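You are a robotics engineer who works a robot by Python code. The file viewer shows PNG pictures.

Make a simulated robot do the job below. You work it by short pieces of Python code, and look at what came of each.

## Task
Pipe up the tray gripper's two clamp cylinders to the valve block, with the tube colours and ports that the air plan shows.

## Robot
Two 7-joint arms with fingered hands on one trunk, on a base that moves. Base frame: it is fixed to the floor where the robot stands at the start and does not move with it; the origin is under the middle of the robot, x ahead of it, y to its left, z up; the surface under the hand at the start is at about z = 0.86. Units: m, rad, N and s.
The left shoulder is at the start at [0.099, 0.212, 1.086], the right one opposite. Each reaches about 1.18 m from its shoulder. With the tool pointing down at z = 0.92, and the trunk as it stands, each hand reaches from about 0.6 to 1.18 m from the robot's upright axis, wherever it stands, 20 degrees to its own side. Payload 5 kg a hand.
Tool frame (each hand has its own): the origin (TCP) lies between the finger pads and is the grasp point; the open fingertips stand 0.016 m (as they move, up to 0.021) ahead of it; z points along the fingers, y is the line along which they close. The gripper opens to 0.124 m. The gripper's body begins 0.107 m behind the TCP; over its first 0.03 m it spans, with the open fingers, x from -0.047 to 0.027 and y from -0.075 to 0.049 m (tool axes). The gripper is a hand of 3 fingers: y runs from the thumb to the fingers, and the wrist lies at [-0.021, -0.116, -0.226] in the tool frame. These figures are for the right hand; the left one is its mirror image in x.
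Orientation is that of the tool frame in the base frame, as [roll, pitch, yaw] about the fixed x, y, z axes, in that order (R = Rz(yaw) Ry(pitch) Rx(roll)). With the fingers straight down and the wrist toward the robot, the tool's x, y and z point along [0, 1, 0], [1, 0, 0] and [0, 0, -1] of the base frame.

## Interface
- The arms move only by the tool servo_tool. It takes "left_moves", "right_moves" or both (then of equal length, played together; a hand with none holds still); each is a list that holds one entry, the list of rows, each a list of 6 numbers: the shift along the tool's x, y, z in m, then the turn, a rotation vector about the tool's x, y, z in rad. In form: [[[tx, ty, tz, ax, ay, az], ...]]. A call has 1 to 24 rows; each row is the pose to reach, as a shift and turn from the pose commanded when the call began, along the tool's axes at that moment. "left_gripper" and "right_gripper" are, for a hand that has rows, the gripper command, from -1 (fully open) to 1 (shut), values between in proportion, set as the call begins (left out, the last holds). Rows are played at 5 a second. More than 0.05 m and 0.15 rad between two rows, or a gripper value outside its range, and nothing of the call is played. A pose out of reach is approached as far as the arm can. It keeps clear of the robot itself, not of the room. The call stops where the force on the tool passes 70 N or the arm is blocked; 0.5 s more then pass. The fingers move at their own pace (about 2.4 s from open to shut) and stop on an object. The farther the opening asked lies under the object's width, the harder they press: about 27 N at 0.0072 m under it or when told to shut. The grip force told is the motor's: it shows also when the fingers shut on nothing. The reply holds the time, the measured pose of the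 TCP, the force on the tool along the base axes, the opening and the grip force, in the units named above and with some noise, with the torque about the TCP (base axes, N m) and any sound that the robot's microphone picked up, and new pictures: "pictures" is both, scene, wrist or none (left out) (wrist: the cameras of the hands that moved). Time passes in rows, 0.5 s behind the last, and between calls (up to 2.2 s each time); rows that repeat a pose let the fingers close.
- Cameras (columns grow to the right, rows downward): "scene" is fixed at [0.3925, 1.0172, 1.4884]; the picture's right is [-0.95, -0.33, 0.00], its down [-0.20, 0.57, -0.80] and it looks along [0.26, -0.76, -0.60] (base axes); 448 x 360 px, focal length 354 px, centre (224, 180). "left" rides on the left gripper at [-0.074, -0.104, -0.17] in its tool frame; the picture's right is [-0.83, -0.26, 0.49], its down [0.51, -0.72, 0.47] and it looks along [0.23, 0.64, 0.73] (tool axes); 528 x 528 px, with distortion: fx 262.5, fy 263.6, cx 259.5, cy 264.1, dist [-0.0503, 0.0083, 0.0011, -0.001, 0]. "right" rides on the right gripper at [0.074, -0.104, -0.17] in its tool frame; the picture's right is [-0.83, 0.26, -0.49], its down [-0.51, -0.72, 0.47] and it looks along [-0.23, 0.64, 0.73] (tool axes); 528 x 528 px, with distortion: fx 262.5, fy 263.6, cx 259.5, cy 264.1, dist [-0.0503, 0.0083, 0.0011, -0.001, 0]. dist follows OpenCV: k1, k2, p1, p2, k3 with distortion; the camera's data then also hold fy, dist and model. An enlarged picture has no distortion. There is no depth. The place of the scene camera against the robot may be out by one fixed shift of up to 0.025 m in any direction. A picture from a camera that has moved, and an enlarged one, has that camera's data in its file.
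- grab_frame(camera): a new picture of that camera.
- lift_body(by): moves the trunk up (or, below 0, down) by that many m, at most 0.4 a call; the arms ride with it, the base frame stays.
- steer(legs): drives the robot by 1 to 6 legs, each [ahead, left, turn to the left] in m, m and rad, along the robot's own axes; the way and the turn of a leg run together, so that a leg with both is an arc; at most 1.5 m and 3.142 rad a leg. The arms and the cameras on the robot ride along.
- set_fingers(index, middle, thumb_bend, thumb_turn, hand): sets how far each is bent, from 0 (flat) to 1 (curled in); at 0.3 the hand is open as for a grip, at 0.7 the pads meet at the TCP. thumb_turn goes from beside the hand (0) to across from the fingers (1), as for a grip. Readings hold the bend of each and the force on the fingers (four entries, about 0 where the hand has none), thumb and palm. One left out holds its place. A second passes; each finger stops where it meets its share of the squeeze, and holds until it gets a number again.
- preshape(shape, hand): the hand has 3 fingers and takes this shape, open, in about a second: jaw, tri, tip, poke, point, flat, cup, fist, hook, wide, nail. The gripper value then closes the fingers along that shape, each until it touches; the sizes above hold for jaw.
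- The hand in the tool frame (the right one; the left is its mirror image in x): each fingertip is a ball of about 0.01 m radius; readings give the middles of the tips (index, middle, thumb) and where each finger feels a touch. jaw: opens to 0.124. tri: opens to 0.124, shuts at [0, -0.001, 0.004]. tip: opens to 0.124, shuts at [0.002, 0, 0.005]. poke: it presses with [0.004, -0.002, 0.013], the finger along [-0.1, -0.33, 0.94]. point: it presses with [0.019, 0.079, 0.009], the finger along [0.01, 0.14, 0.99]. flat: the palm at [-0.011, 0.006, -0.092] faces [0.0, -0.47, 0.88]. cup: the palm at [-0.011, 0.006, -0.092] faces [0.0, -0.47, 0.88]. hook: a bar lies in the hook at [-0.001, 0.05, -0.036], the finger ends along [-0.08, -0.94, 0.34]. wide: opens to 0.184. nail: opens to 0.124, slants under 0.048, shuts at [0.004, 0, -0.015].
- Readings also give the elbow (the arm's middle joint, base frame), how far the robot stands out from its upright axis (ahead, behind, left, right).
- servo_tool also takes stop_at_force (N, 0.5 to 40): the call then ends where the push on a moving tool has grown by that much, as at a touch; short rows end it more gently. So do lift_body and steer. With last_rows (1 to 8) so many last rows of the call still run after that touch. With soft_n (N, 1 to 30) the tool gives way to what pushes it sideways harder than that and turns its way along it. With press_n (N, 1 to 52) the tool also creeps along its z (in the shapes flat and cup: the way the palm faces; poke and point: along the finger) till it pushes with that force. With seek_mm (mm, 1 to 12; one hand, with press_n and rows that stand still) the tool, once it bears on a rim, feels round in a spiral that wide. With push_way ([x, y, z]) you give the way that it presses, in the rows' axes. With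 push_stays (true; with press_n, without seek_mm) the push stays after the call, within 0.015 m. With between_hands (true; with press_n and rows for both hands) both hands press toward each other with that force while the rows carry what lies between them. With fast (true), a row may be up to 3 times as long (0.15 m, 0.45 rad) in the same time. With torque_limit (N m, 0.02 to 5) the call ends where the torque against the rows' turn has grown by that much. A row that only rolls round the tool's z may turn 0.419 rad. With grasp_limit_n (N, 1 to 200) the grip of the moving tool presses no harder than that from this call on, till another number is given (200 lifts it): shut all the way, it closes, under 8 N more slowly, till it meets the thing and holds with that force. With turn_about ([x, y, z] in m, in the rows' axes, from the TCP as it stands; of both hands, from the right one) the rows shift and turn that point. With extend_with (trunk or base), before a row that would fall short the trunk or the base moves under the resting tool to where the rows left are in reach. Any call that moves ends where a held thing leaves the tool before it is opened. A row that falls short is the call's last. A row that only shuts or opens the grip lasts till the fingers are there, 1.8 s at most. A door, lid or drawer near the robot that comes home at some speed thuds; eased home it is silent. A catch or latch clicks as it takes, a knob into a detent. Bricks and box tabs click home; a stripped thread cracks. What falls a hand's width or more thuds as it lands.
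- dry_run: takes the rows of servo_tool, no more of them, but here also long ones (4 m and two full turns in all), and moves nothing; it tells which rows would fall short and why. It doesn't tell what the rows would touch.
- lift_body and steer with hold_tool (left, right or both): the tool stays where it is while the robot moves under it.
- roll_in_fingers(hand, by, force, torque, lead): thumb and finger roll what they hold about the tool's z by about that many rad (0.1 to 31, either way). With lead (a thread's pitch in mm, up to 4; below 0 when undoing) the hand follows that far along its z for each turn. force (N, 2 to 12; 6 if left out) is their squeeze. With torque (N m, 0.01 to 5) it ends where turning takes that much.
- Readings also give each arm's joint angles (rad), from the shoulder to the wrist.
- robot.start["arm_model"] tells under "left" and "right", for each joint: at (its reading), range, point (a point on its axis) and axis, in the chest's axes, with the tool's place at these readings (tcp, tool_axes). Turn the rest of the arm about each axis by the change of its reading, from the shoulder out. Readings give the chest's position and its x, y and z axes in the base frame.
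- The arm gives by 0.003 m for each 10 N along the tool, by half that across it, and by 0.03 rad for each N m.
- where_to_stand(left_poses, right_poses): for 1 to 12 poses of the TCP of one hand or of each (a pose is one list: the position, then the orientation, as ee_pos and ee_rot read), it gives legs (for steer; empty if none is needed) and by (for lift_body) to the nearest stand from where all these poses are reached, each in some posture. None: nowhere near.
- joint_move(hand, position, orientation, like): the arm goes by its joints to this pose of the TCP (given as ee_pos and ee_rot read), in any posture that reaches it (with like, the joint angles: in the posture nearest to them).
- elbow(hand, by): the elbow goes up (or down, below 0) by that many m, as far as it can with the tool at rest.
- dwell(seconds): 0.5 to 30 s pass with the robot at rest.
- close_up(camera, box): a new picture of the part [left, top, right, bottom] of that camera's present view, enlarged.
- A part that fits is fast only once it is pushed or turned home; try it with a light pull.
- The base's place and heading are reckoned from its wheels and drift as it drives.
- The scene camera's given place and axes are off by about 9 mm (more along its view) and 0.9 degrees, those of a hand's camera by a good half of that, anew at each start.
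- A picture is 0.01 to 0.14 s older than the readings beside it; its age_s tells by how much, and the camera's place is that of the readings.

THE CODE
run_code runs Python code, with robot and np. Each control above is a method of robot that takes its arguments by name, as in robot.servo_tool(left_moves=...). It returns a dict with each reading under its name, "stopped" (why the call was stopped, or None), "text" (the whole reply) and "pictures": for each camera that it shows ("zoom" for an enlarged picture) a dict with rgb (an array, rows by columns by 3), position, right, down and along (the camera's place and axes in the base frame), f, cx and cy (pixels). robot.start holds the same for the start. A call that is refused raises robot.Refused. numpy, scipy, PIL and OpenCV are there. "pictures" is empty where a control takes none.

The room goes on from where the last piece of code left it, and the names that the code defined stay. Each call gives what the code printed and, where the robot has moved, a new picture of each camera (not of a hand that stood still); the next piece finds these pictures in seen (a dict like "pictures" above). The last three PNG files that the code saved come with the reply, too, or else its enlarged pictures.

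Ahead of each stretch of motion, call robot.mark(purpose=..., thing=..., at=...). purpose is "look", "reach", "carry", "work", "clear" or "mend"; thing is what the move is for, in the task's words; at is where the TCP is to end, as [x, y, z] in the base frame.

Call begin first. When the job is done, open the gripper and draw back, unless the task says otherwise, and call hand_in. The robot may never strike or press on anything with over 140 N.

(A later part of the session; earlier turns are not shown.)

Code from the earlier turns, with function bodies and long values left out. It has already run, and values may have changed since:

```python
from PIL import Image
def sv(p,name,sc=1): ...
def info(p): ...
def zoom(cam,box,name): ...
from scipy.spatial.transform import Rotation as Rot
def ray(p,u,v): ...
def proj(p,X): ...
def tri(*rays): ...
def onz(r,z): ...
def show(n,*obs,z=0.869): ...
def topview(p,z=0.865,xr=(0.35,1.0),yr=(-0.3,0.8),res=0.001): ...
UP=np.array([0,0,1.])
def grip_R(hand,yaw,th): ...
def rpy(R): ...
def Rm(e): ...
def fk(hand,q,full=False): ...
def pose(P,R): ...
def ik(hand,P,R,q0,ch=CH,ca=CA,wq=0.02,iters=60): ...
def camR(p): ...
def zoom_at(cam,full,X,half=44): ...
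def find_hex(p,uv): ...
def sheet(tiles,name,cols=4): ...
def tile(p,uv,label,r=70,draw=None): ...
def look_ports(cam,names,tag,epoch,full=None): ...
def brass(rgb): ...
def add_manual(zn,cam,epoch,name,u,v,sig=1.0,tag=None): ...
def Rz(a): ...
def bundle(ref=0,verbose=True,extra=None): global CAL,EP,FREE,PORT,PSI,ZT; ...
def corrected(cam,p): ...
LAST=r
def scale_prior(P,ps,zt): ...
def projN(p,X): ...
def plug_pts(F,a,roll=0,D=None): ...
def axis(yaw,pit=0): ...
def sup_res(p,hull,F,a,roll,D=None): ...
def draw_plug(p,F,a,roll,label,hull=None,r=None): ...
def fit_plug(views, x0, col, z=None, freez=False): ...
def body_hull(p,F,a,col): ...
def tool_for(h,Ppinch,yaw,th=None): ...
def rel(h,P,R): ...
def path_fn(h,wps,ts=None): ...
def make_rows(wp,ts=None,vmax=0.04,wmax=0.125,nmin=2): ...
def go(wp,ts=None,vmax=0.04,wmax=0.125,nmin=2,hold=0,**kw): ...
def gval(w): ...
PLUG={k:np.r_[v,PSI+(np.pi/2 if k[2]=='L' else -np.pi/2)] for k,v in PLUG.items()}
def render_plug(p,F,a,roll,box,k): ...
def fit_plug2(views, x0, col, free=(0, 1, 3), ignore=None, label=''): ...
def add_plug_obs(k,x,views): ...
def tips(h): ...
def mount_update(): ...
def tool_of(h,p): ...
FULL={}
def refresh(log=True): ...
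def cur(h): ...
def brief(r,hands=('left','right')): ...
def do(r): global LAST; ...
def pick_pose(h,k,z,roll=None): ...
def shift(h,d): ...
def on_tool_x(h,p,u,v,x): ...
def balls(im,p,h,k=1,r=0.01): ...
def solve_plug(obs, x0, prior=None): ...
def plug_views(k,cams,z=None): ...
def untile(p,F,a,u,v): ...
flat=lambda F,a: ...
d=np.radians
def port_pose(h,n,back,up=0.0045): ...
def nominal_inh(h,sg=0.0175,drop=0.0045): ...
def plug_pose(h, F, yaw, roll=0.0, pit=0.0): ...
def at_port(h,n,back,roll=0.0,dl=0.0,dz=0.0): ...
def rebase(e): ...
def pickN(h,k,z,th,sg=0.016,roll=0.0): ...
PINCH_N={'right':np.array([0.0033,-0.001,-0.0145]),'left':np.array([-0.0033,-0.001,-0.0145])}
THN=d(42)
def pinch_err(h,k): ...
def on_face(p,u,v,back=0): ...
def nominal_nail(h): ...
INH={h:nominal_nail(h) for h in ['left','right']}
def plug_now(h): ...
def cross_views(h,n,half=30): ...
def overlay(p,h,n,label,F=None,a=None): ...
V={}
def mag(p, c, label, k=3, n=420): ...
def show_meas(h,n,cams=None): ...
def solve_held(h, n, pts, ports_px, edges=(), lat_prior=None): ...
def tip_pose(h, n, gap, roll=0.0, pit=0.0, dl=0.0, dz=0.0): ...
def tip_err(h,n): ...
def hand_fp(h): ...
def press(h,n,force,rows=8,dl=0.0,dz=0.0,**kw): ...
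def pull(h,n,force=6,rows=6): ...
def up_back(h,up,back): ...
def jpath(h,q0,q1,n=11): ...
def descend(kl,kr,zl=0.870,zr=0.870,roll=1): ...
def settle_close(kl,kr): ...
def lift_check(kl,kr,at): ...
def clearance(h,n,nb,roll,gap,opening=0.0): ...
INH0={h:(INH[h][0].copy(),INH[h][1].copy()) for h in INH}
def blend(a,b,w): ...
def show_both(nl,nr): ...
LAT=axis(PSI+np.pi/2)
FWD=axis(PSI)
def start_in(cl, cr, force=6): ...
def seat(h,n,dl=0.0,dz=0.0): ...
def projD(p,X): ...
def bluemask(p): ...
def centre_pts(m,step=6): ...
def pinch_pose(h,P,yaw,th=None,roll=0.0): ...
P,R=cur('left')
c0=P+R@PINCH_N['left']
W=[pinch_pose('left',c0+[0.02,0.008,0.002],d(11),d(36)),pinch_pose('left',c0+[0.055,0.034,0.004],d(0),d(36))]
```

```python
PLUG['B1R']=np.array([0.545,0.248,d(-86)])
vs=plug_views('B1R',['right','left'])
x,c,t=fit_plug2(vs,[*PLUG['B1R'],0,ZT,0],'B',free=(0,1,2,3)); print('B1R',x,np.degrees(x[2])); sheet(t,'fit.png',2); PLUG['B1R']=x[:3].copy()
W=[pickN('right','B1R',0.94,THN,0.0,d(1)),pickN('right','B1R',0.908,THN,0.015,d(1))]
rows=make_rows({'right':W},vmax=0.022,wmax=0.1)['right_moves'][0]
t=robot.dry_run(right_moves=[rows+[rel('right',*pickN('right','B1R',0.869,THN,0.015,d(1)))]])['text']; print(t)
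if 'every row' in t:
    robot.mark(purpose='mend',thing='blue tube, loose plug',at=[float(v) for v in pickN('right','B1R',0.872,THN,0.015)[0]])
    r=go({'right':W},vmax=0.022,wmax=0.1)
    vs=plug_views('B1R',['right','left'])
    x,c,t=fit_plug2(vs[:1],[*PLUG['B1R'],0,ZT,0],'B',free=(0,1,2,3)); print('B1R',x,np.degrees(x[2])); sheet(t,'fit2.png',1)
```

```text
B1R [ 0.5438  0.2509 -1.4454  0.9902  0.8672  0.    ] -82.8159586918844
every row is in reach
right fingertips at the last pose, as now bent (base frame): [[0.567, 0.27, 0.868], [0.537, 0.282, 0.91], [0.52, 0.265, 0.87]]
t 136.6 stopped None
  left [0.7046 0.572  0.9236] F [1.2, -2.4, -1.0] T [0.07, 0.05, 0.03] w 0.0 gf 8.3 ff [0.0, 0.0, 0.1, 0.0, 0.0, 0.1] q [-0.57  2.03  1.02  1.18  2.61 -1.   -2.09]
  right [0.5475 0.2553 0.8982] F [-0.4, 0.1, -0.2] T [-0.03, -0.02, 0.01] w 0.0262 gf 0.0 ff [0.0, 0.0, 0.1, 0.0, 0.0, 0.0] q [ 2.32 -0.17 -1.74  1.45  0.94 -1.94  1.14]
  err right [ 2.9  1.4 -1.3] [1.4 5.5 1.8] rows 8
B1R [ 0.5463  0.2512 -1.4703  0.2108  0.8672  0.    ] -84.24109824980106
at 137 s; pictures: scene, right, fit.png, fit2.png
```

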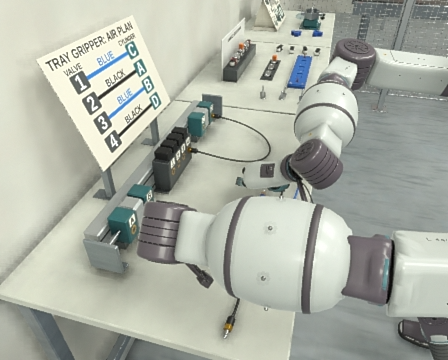

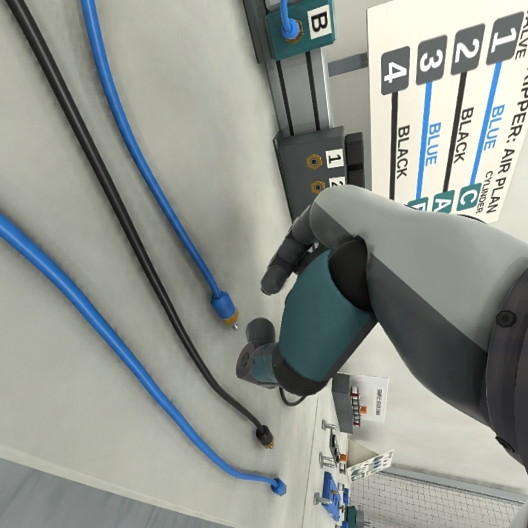

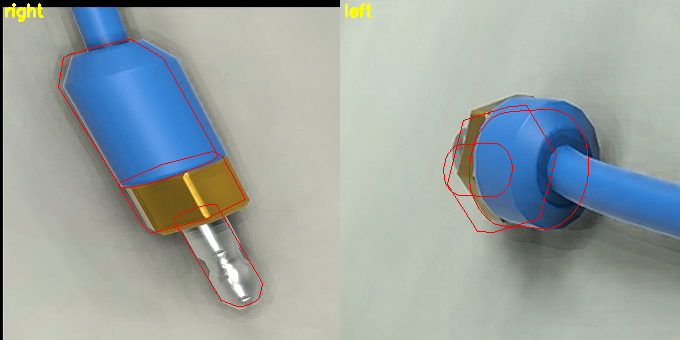

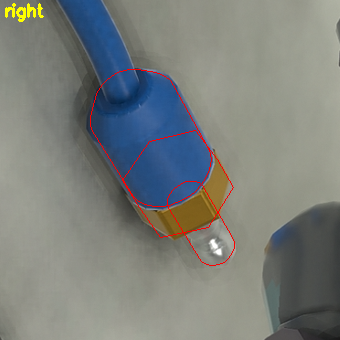

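```python
PLUG['B1R']=x[:3].copy()
r=go({'right':[pickN('right','B1R',0.888,THN,0.015,d(1.5)),pickN('right','B1R',0.867,THN,0.015,d(1.5))]},ts=[0.5,1.0],vmax=0.005,stop_at_force=5)
pinch_err('right','B1R')
r=go({'right':[shift('right',[0,0,-0.0013])]},hold=2,right_gripper=1.0,grasp_limit_n=12)
pinch_err('right','B1R'); print(r['right_fingertips'])
p=zoom('right',[215,265,303,353],'c')
```

```text
t 141.8 stopped stopped in row 11 (right hand): the force on the tool changed by as much as was asked; the commanded pose now lies on the row's line, as far along as the tool got
  left [0.7062 0.5723 0.9253] F [0.1, -2.2, -0.4] T [0.07, 0.0, 0.06] w 0.0 gf 8.1 ff [0.0, 0.0, 0.1, 0.1, 0.0, 0.1] q [-0.56  2.02  1.02  1.19  2.6  -1.   -2.08]
  right [0.545  0.2533 0.8629] F [-0.2, 0.7, 0.9] T [0.01, 0.03, -0.02] w 0.0264 gf 0.2 ff [0.1, 0.0, 0.0, 0.1, 1.2, 0.1] q [ 2.26 -0.18 -1.74  1.44  0.87 -1.98  1.16]
  err right [-2.2 -0.9  4.5] [ 1.4 -3.6 -1.9] rows 11
  pinch right s [-14.1 -14.9] lat [ 22.  -25.3] up [3.7 5.9]
t 143.2 stopped None
  left [0.7055 0.5725 0.924 ] F [0.8, -2.8, -1.0] T [0.06, -0.01, 0.01] w 0.0 gf 8.2 ff [0.1, 0.0, 0.1, 0.0, 0.0, 0.0] q [-0.56  2.02  1.02  1.19  2.6  -1.   -2.08]
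  right [0.5478 0.2536 0.8636] F [0.9, -0.3, 5.3] T [0.07, -0.05, 0.0] w 0.0122 gf 12.1 ff [10.7, 0.1, 0.0, 0.0, 5.3, 0.1] q [ 2.26 -0.18 -1.74  1.44  0.86 -1.98  1.17]
  err right [2.8 0.2 1.9] [ 3.7 -5.7 -1.1] rows 4
  pinch right s [-15.6 -15.9] lat [ 16.3 -16. ] up [4.6 6.5]
[[0.0049, 0.0149, -0.0148], [-0.0126, -0.0049, -0.0594], [0.003, -0.0173, -0.0171]]
at 143 s; pictures: scene, right, c.png
```

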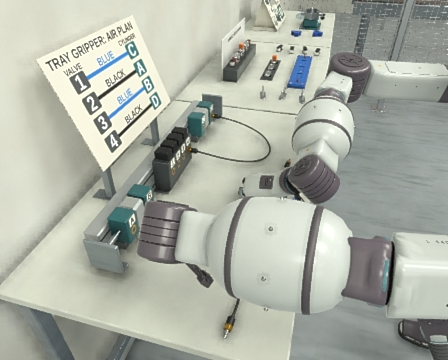

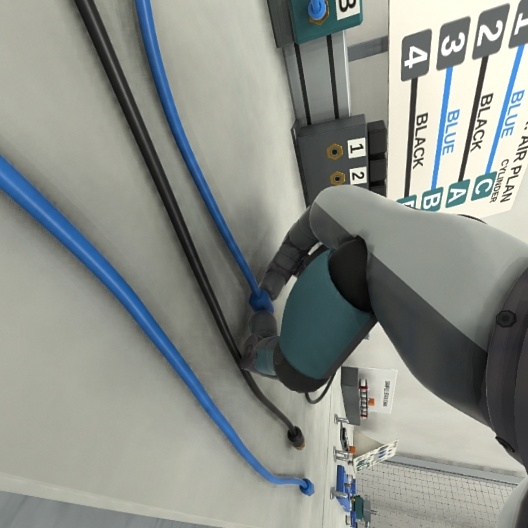

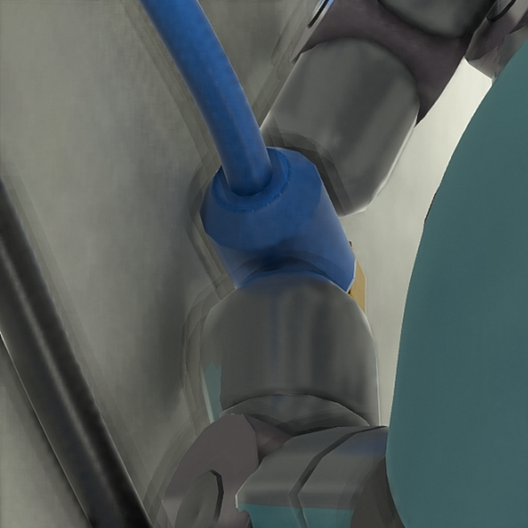

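```python
P,R=cur('left'); c0=P+R@PINCH_N['left']
WL=[pinch_pose('left',c0+[-0.012,-0.025,0.0],d(4),d(36)),pinch_pose('left',c0+[-0.02,-0.06,0.012],d(8),d(36)),pinch_pose('left',c0+[-0.02,-0.075,0.065],d(8),d(38))]
ax=axis(PLUG['B1R'][2])
WR=[shift('right',UP*0.012),shift('right',UP*0.026+ax*0.008+FWD*0.006),shift('right',UP*0.04+ax*0.02+FWD*0.02)]
robot.mark(purpose='clear',thing='blue tube (left hand lets go)',at=[float(v) for v in WL[-1][0]])
r=go({'left':WL,'right':WR},ts=[0.3,0.62,1.0],vmax=0.013,left_gripper=gval(0.075))
print(r['left_fingertips'],r['right_fingertips'])
p=zoom('right',[215,265,303,353],'c')
```

```text
t 147.2 stopped None
  left [0.6859 0.4992 0.9881] F [0.4, -0.8, -2.4] T [0.09, -0.01, 0.04] w 0.0738 gf 0.0 ff [0.0, 0.0, 0.0, 0.0, 0.0, 0.0] q [-0.33  1.98  0.92  1.5   2.36 -0.78 -1.66]
  right [0.5669 0.2357 0.9008] F [-0.7, 0.2, -0.6] T [0.01, -0.02, 0.0] w 0.0104 gf 5.2 ff [4.3, 0.0, 0.1, 0.0, 4.4, 0.0] q [ 2.3  -0.13 -1.7   1.44  0.87 -1.97  1.1 ]
  err left [-0.  -0.  -1.3] [3.7 5.2 0.4] rows 13
  err right [-2.8  0.7 -2.7] [-3.1  4.1  1.8] rows 13
[[0.0002, 0.0472, 0.0048], [0.0128, -0.0052, -0.0558], [-0.0005, -0.0477, 0.0036]] [[0.0062, 0.0143, -0.0138], [-0.013, -0.0029, -0.0698], [0.0033, -0.0179, -0.0164]]
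at 147 s; pictures: scene, right, left, c.png
```

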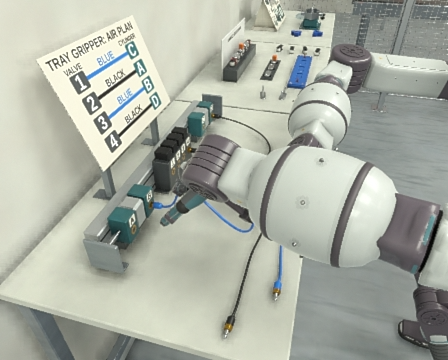

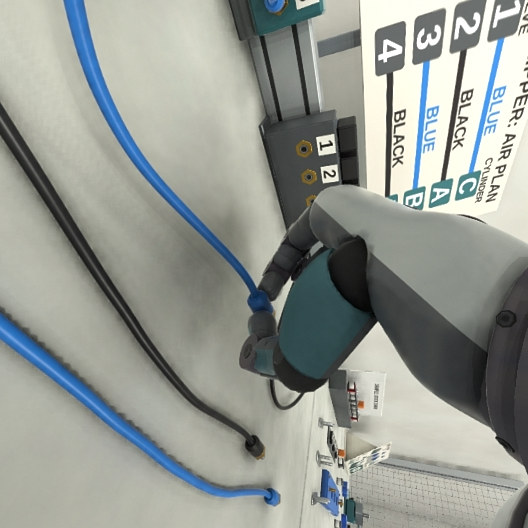

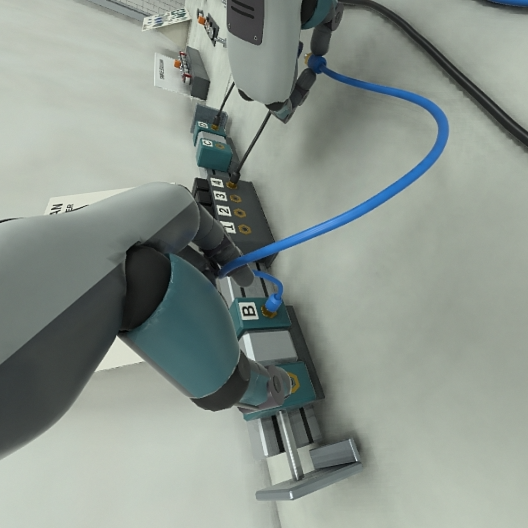

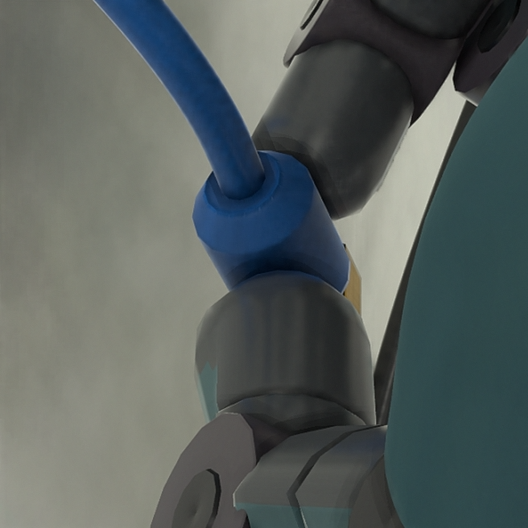

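```python
p=zoom('left',[185,210,305,330],'b')
p=zoom('scene',[140,170,215,230],'a')
print(tips('left'),LAST['left_bend'])
```

```text
[[0.6955 0.4529 0.9842]
 [0.6614 0.5008 1.0401]
 [0.681  0.5467 0.9851]] [0.45, 0.93, 0.46, 1.0]
at 147 s; pictures: b.png, a.png
```

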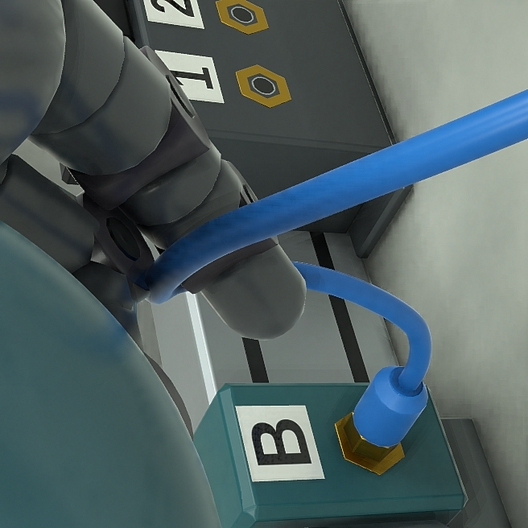

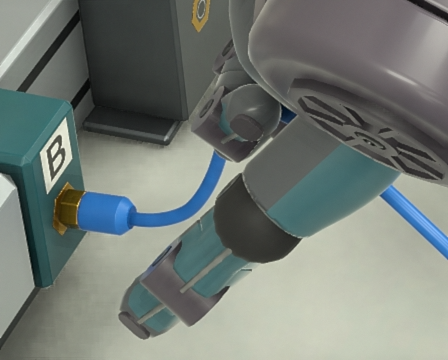

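```python
WL=[shift('left',[0.0,-0.02,-0.04])]
robot.mark(purpose='mend',thing='blue tube caught in the left fingers',at=[float(v) for v in WL[-1][0]])
r=go({'left':WL,'right':[shift('right',[0,0,0])]},vmax=0.012,hold=1,left_gripper=-1.0,grasp_limit_n=20)
print(r['left_fingertips'],r['right_fingertips'])
p=zoom('left',[160,180,320,340],'b')
```

```text
t 149.6 stopped None
  left [0.6858 0.4766 0.9503] F [-1.3, 0.5, 0.3] T [-0.06, 0.0, -0.08] w 0.1102 gf 0.1 ff [0.1, 0.1, 0.0, 0.0, 0.1, 0.0] q [-0.38  1.98  0.91  1.54  2.35 -0.7  -1.66]
  right [0.5667 0.2356 0.901 ] F [-0.3, 0.0, -0.7] T [-0.01, 0.02, 0.01] w 0.0097 gf 8.5 ff [8.6, 0.0, 0.1, 0.0, 8.7, 0.1] q [ 2.3  -0.13 -1.7   1.44  0.87 -1.97  1.1 ]
  err left [-0.  -2.6  2.2] [-4.2 -1.3 -3.1] rows 6
  err right [-0.3 -0.1  0.1] [ 0.  -0.2  0. ] rows 6
[[-0.0004, 0.06, 0.006], [0.0122, -0.0043, -0.0568], [0.0003, -0.0728, 0.0027]] [[0.0051, 0.0144, -0.0141], [-0.0134, -0.0029, -0.0707], [0.0033, -0.0179, -0.0164]]
at 150 s; pictures: scene, left, b.png
```

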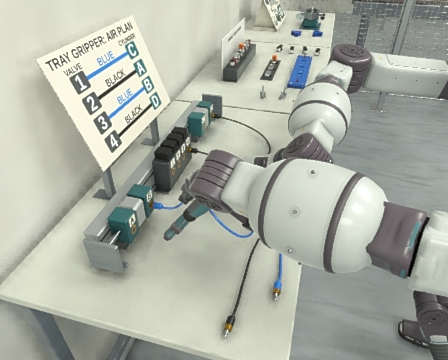

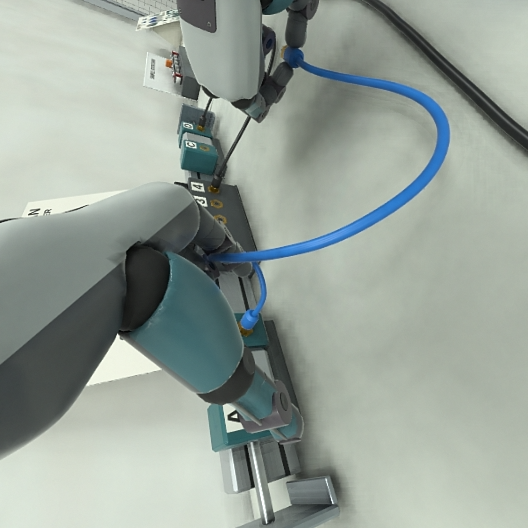

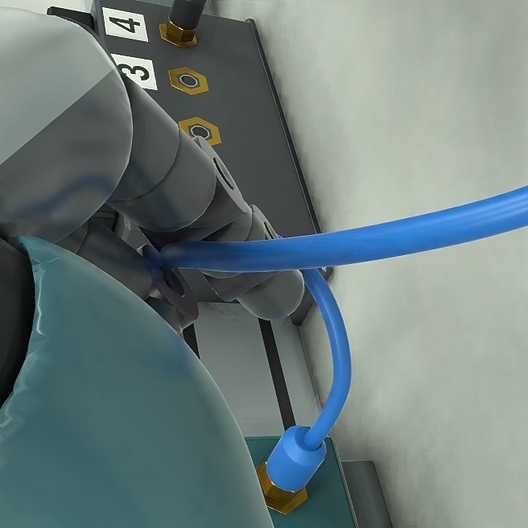

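```python
r=do(robot.set_fingers(hand='left',index=0.1,middle=1.0))
print(r['left_fingertips'],r['right_fingertips'],tips('left'))
p=zoom('left',[140,160,320,340],'b')
```

```text
t 153.0 stopped None
  left [0.6872 0.4806 0.9508] F [1.9, 4.1, -0.9] T [0.07, -0.06, 0.27] w 0.1325 gf 0.0 ff [0.0, 0.1, 0.0, 0.0, 0.1, 0.0] q [-0.37  1.98  0.91  1.54  2.34 -0.69 -1.65]
  right [0.567  0.236  0.9006] F [-0.1, 0.6, 0.1] T [-0.02, 0.01, 0.02] w 0.0097 gf 8.5 ff [8.6, 0.0, 0.0, 0.0, 8.5, 0.1] q [ 2.3  -0.13 -1.7   1.44  0.87 -1.97  1.1 ]
[[-0.0097, 0.0744, 0.0026], [0.014, -0.0086, -0.0698], [0.0003, -0.0728, 0.0027]] [[0.0051, 0.0144, -0.0141], [-0.0134, -0.0029, -0.0707], [0.0033, -0.0179, -0.0164]] [[0.692  0.4062 0.9424]
 [0.6547 0.4842 1.0146]
 [0.6785 0.5529 0.9492]]
at 153 s; pictures: scene, left, b.png
```

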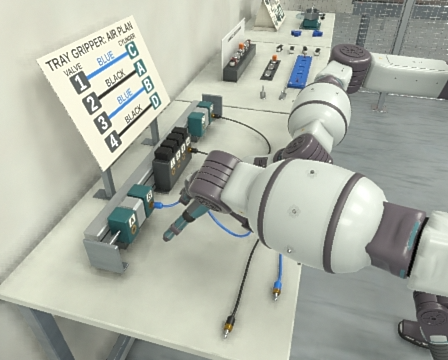

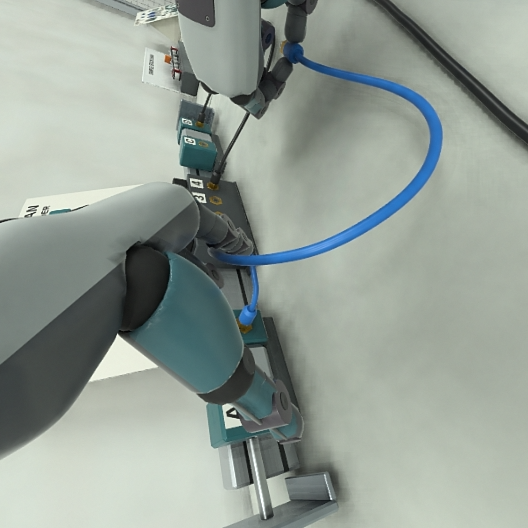

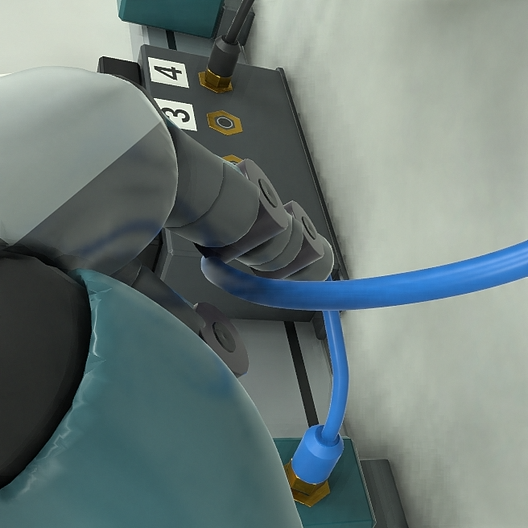

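```python
g=robot.grab_frame(camera='right')['pictures']['right']; sv(g,'c.png',1.5); print(proj(corrected('right',g),tips('left')[0]))
p=zoom('scene',[145,175,220,235],'a'); sv(p,'a.png',2)
p=zoom('left',[190,215,278,303],'b'); sv(p,'b.png',1.5)
```

```text
[298.6139  37.7568]
at 154 s; pictures: c.png, a.png, b.png
```

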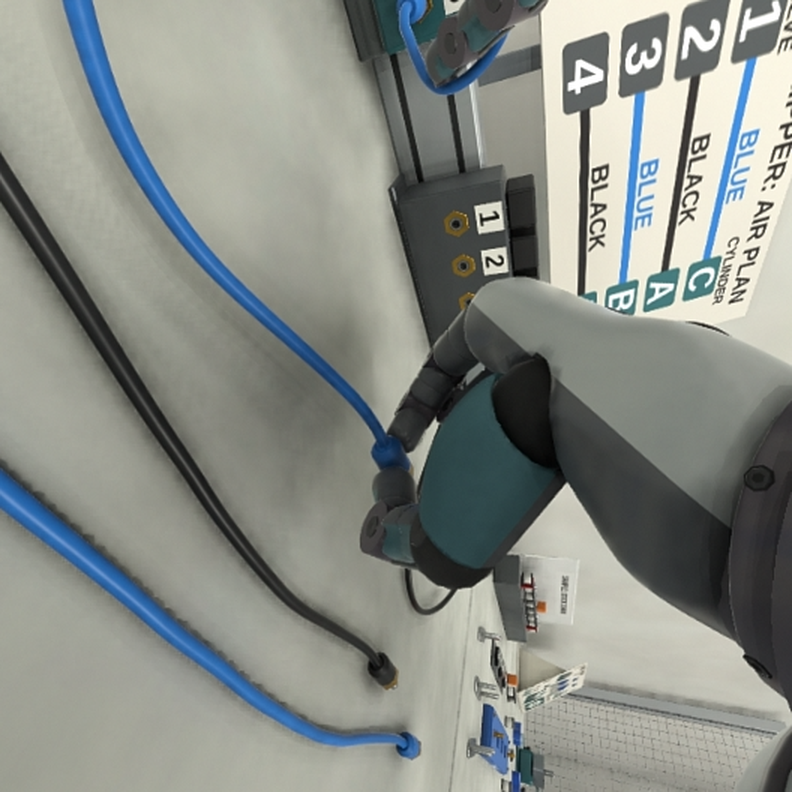

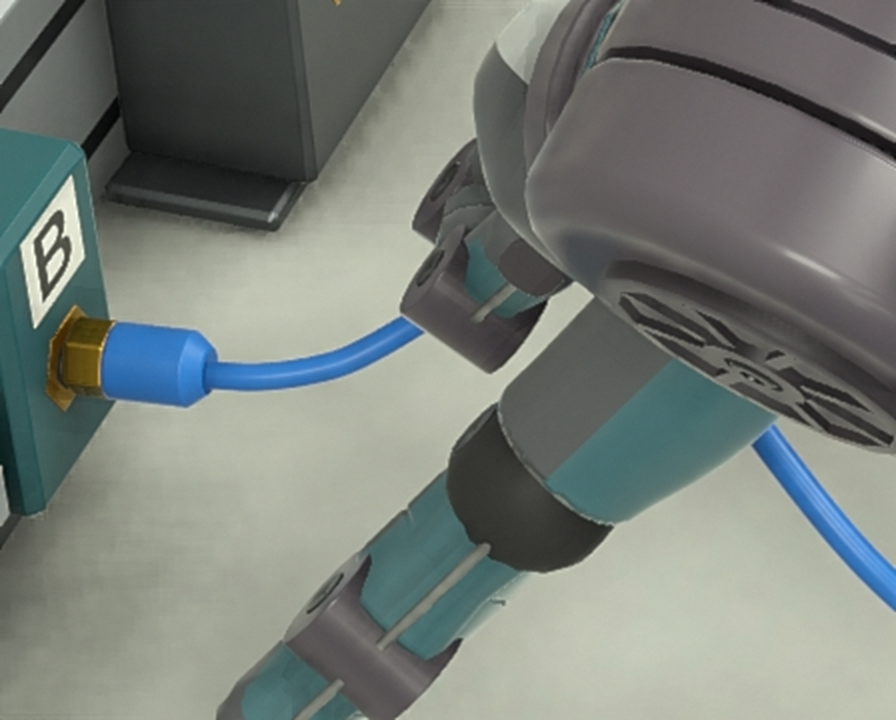

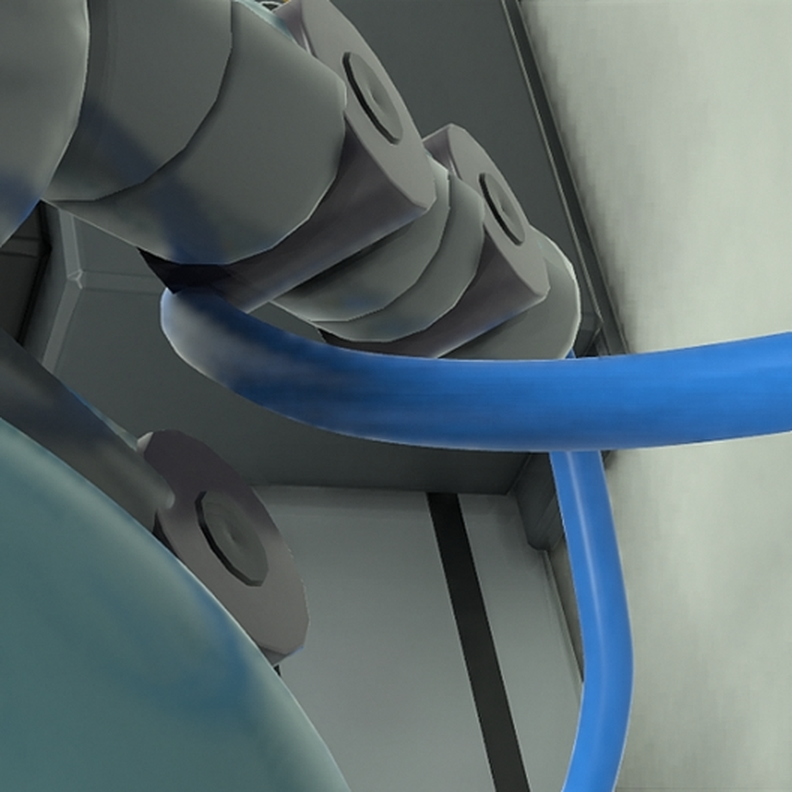

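```python
P,R=cur('left'); tipw=tips('left')[0]; tl=R.T@(tipw-P)
def about_tip(dp,dth):
    Rn=Rot.from_rotvec(LAT*dth).as_matrix()@R; return tipw+np.array(dp)-Rn@tl,Rn
WL=[about_tip([-0.008,0.022,0.02],d(4)),about_tip([-0.018,0.04,0.06],d(12))]
print(np.degrees(np.arccos(-WL[-1][1][2,2])))
robot.mark(purpose='mend',thing='blue tube caught on the left index',at=[float(v) for v in WL[-1][0]])
r=go({'left':WL},vmax=0.008,stop_at_force=9)
print(r['left_fingertips'],r['right_fingertips'],tips('left'))
p=zoom('left',[140,160,320,340],'b')
```

```text
25.827475447353812
t 157.3 stopped None
  left [0.6709 0.5201 1.009 ] F [0.3, 0.0, -0.2] T [0.01, -0.03, -0.02] w 0.1387 gf 0.1 ff [0.1, 0.1, 0.0, 0.0, 0.0, 0.0] q [-0.31  2.05  0.92  1.35  2.42 -1.03 -1.6 ]
  right [0.5667 0.2353 0.9009] F [-0.3, 0.2, -0.7] T [0.03, -0.01, -0.01] w 0.0097 gf 9.0 ff [8.6, 0.0, 0.0, 0.0, 8.6, 0.0] q [ 2.3  -0.13 -1.7   1.44  0.87 -1.97  1.1 ]
  err left [-0.  -0.6 -1.6] [-1.2 -3.9 -5.7] rows 12
[[-0.012, 0.0807, -0.0002], [0.014, -0.0086, -0.0698], [0.0003, -0.0728, 0.0027]] [[0.0051, 0.0144, -0.0141], [-0.0134, -0.0029, -0.0707], [0.0033, -0.0179, -0.0164]] [[0.6712 0.4388 1.0023]
 [0.6521 0.5248 1.078 ]
 [0.6624 0.5925 1.0082]]
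at 157 s; pictures: scene, left, b.png
```

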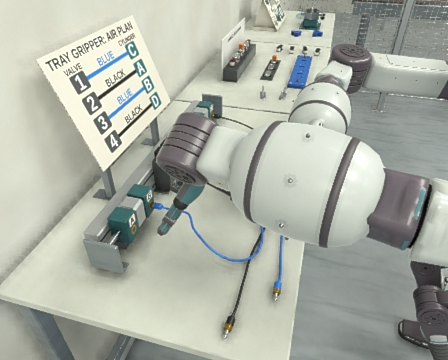

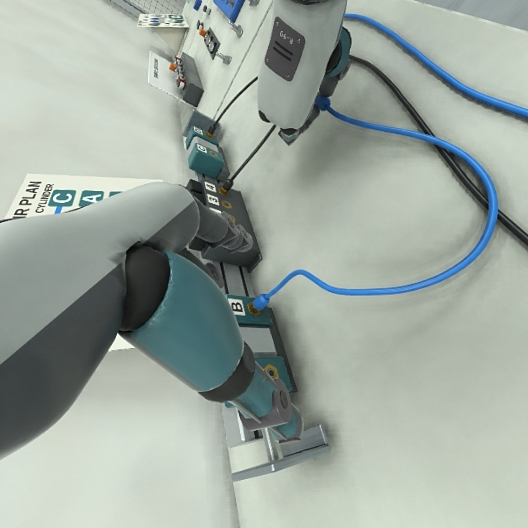

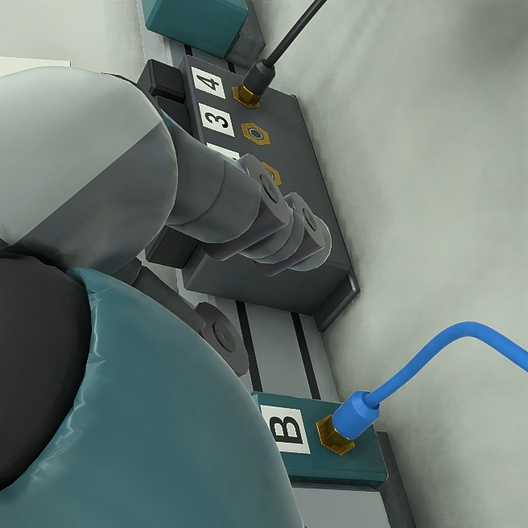

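```python
INH['right']=(INH0['right'][0]-INH0['right'][1]*0.003,INH0['right'][1])
RO=d(-13)
WR=[plug_pose('right',(0.61,0.215,0.94),d(-62)),plug_pose('right',(0.70,0.21,0.955),d(-22),RO*0.6),plug_pose('right',(0.755,0.2115,0.935),d(1),RO),tip_pose('right','3',0.012,RO,d(1.5))]
TS=[0.24,0.62,0.87,1.0]
rr=make_rows({'right':WR},ts=TS,vmax=0.03,wmax=0.11)['right_moves'][0]
t=robot.dry_run(right_moves=[rr[-23:]+[rel('right',*tip_pose('right','3',-0.022,RO))]])['text']; print(len(rr),t)
if 'every row' in t:
    robot.mark(purpose='carry',thing='blue tube plug (for port 3)',at=[float(v) for v in WR[-1][0]])
    r=go({'right':WR},ts=TS,vmax=0.03,wmax=0.11)
    tip_err('right','3'); show_meas('right','3')
    sheet([overlay(p,'right','3',c+' cam') for c,p in V['right'].items()],'x.png',3)
```

```text
24 every row is in reach
right fingertips at the last pose, as now bent (base frame): [[0.791, 0.23, 0.914], [0.77, 0.226, 0.972], [0.793, 0.2, 0.924]]
t 162.6 stopped None
  left [0.6711 0.5201 1.009 ] F [-0.9, -0.9, 0.1] T [0.01, 0.0, -0.03] w 0.1387 gf 0.1 ff [0.0, 0.0, 0.1, 0.1, 0.1, 0.1] q [-0.3   2.05  0.9   1.35  2.44 -1.02 -1.61]
  right [0.7688 0.2126 0.909 ] F [-0.3, 0.1, -0.6] T [-0.02, 0.0, 0.01] w 0.0085 gf 8.8 ff [8.3, 0.0, 0.0, 0.0, 8.3, 0.0] q [ 2.24  0.19 -1.58  1.26  1.34 -0.88 -0.75]
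  err right [-1.  -0.9 -0.6] [-3.3  3.2  1.8] rows 24
  tip right 3 along -13.1 lat -0.8 up -0.7 yaw 0.1 pitch 1.3 fingers [0.0055, 0.013, -0.014] [0.0052, -0.0185, -0.0152]
at 163 s; pictures: scene, right, m_right.png, x.png
```

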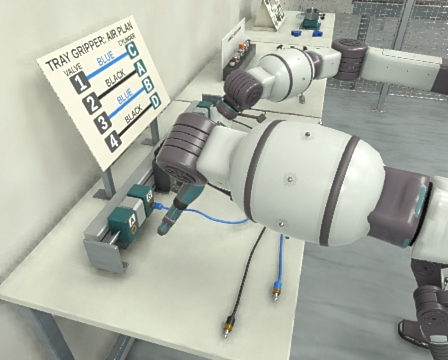

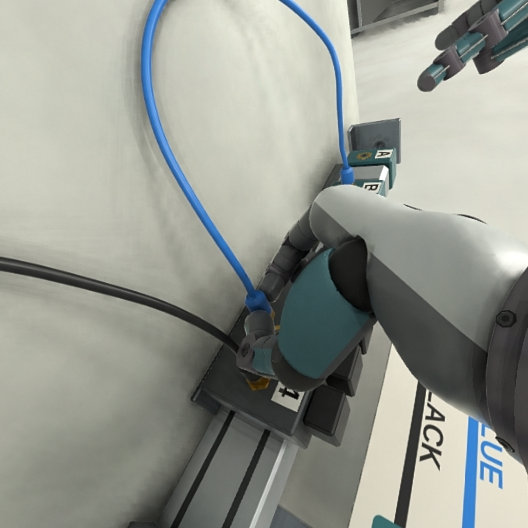

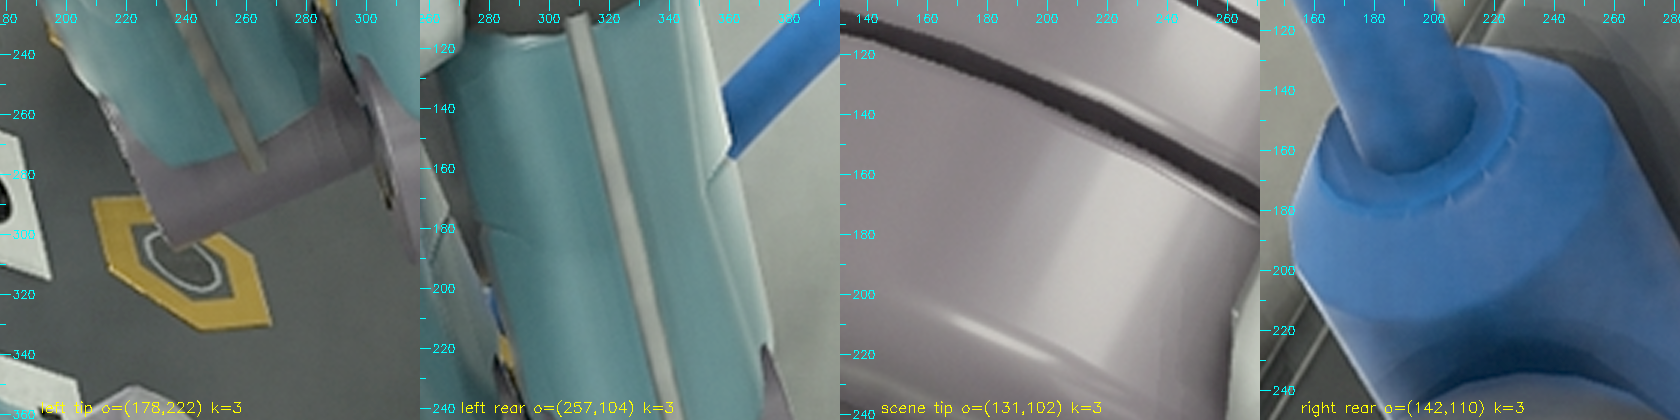

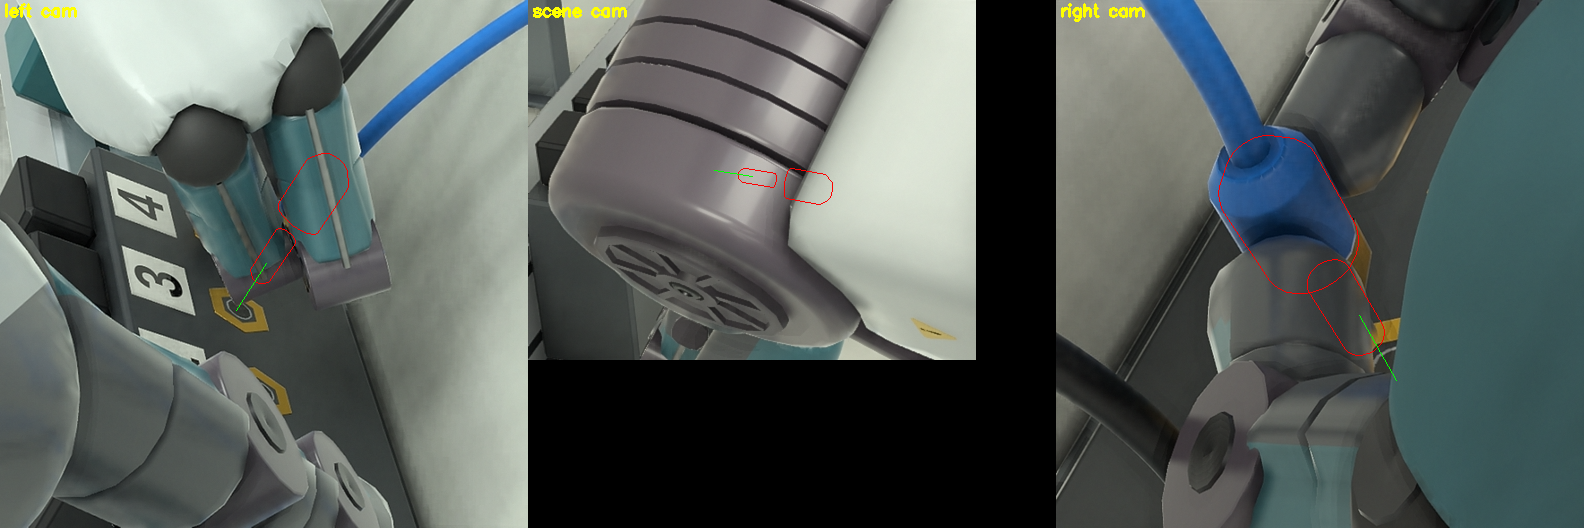

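```python
WL=[pinch_pose('left',(0.668,0.592,0.938),d(13),d(41))]
robot.mark(purpose='look',thing='blue plug in front of port 3',at=[float(v) for v in WL[-1][0]])
r=go({'left':WL},vmax=0.016,wmax=0.06,nmin=9,left_gripper=gval(0.026))
print(r['left_fingertips'],r['left_shape']); tip_err('right','3'); show_meas('right','3')
sheet([overlay(p,'right','3',c+' cam') for c,p in V['right'].items()],'x.png',3)
```

```text
t 164.8 stopped None
  left [0.6795 0.5945 0.9278] F [0.2, 0.7, -0.3] T [0.03, 0.0, -0.03] w 0.0295 gf 5.5 ff [0.1, 0.0, 0.0, 0.0, 0.0, 0.0] q [-0.42  1.88  0.92  1.43  2.41 -0.71 -1.83]
  right [0.7686 0.2128 0.9089] F [0.3, -0.3, 0.5] T [-0.01, -0.03, 0.02] w 0.0084 gf 8.7 ff [8.5, 0.1, 0.0, 0.0, 8.2, 0.0] q [ 2.24  0.19 -1.58  1.26  1.34 -0.88 -0.75]
  err left [-0.4  0.8 -1.4] [-7.9 -0.8 -1.1] rows 9
[[-0.0038, 0.0233, -0.0152], [0.0126, -0.0039, -0.0571], [-0.0032, -0.0272, -0.0154]] nail
  tip right 3 along -13.2 lat -0.6 up -0.7 yaw 0.1 pitch 1.3 fingers [0.0055, 0.013, -0.014] [0.0027, -0.0179, -0.0158]
at 165 s; pictures: scene, left, m_right.png, x.png
```

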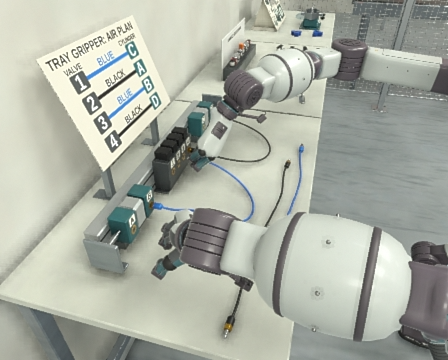

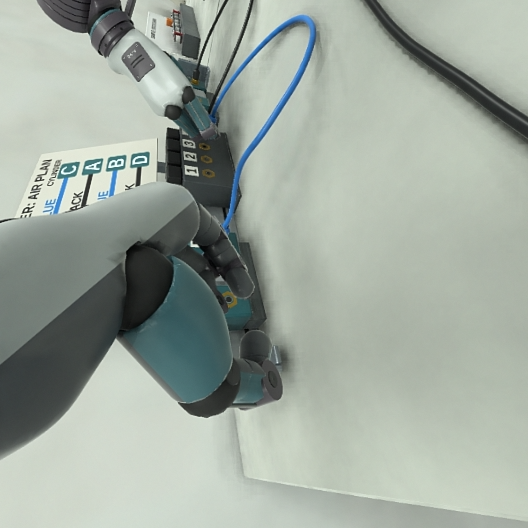

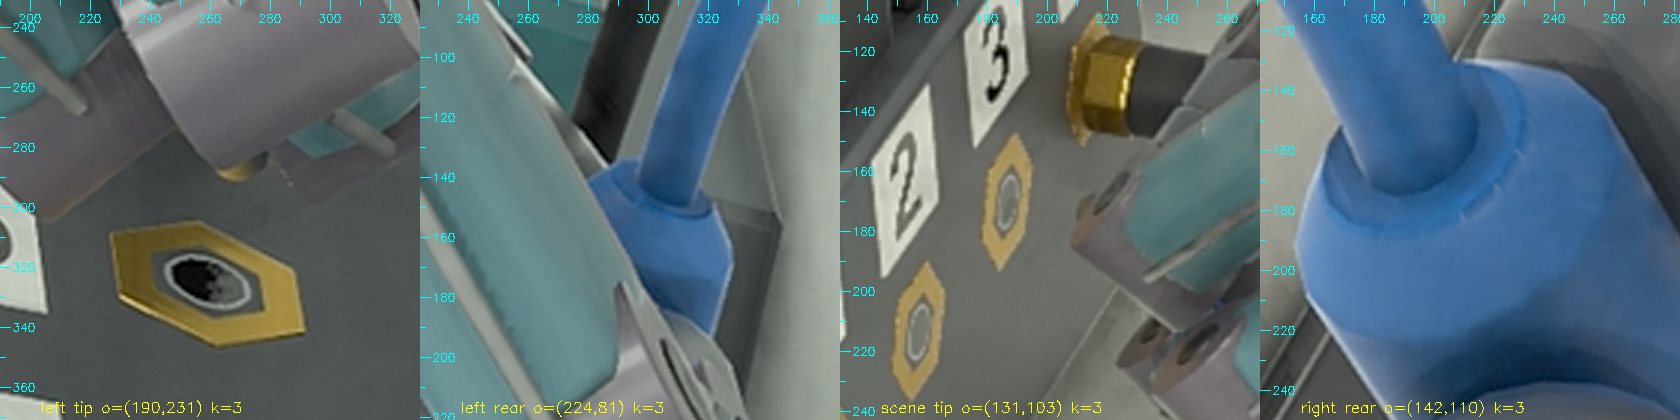

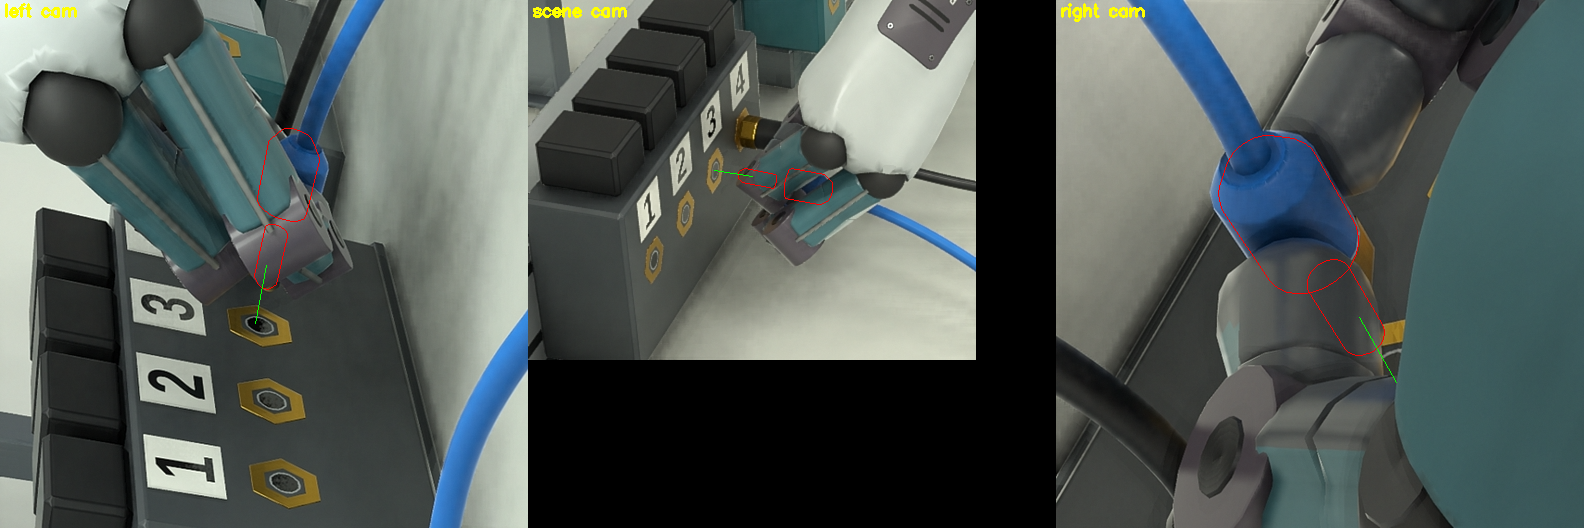

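```python
iR=solve_held('right','3',[('left',0.018,271,287),('left',-0.029,305.7,144.3),('scene',0.018,212.5,173),('right',-0.029,197.3,159)],{'left':(259,325.7),'scene':(186.7,170.3)},edges=[('right',263.7,160),('right',282,196),('right',154.7,203.3),('right',183.7,246.7)])
```

```text
shift left [4.3 2.5]
 shift scene [0.6 0.3]
right tip rel port: along -12.7 lat -2.3 up -1.3 mm; yaw err -2.9 pitch 2.2 [-0.44 -0.25 -0.1   0.06 -0.09  0.49  0.07  0.05  0.03 -0.04 -0.05 -0.11
  0.03  0.59  0.6   0.67  0.28]
 in hand [-0.0039 -0.0024 -0.0002] [-0.7908 -0.0364  0.6109] tips s [np.float64(-16.4), np.float64(-14.2)]
at 165 s; pictures: x_right.png
```

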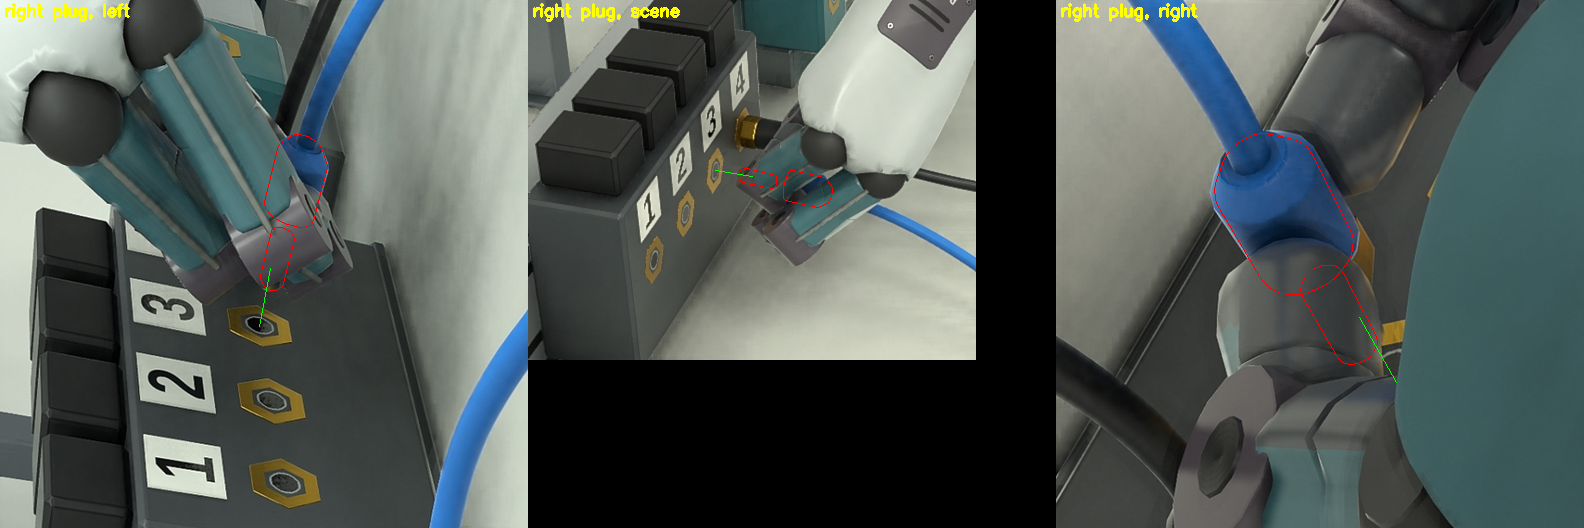

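```python
INH['right']=blend(INH['right'],iR,0.85)
robot.mark(purpose='work',thing='blue tube plug into port 3',at=[float(v) for v in tip_pose('right','3',-0.018,RO)[0]])
r=go({'right':[tip_pose('right','3',0.003,RO,d(1.0))]},vmax=0.004,hold=1,grasp_limit_n=13)
tip_err('right','3'); show_meas('right','3')
sheet([overlay(p,'right','3',c+' cam') for c,p in V['right'].items()],'x.png',3)
```

```text
t 166.1 stopped None
  left [0.6797 0.5943 0.9277] F [-0.7, 0.0, 0.0] T [-0.02, 0.0, 0.0] w 0.0254 gf 0.0 ff [0.0, 0.1, 0.1, 0.0, 0.1, 0.0] q [-0.42  1.88  0.92  1.43  2.41 -0.71 -1.83]
  right [0.7771 0.2153 0.9092] F [0.1, 1.0, -0.3] T [-0.01, 0.02, -0.04] w 0.0089 gf 5.8 ff [6.0, 0.0, 0.0, 0.0, 5.8, 0.1] q [ 2.23  0.17 -1.55  1.2   1.4  -0.89 -0.86]
  err right [-1.   0.7 -1.3] [-1.9 -3.8 -2.6] rows 5
  tip right 3 along -4.0 lat 0.7 up -1.2 yaw -0.1 pitch 1.2 fingers [0.0063, 0.0147, -0.0145] [0.0027, -0.0179, -0.0158]
at 166 s; pictures: scene, right, left, m_right.png, x.png
```

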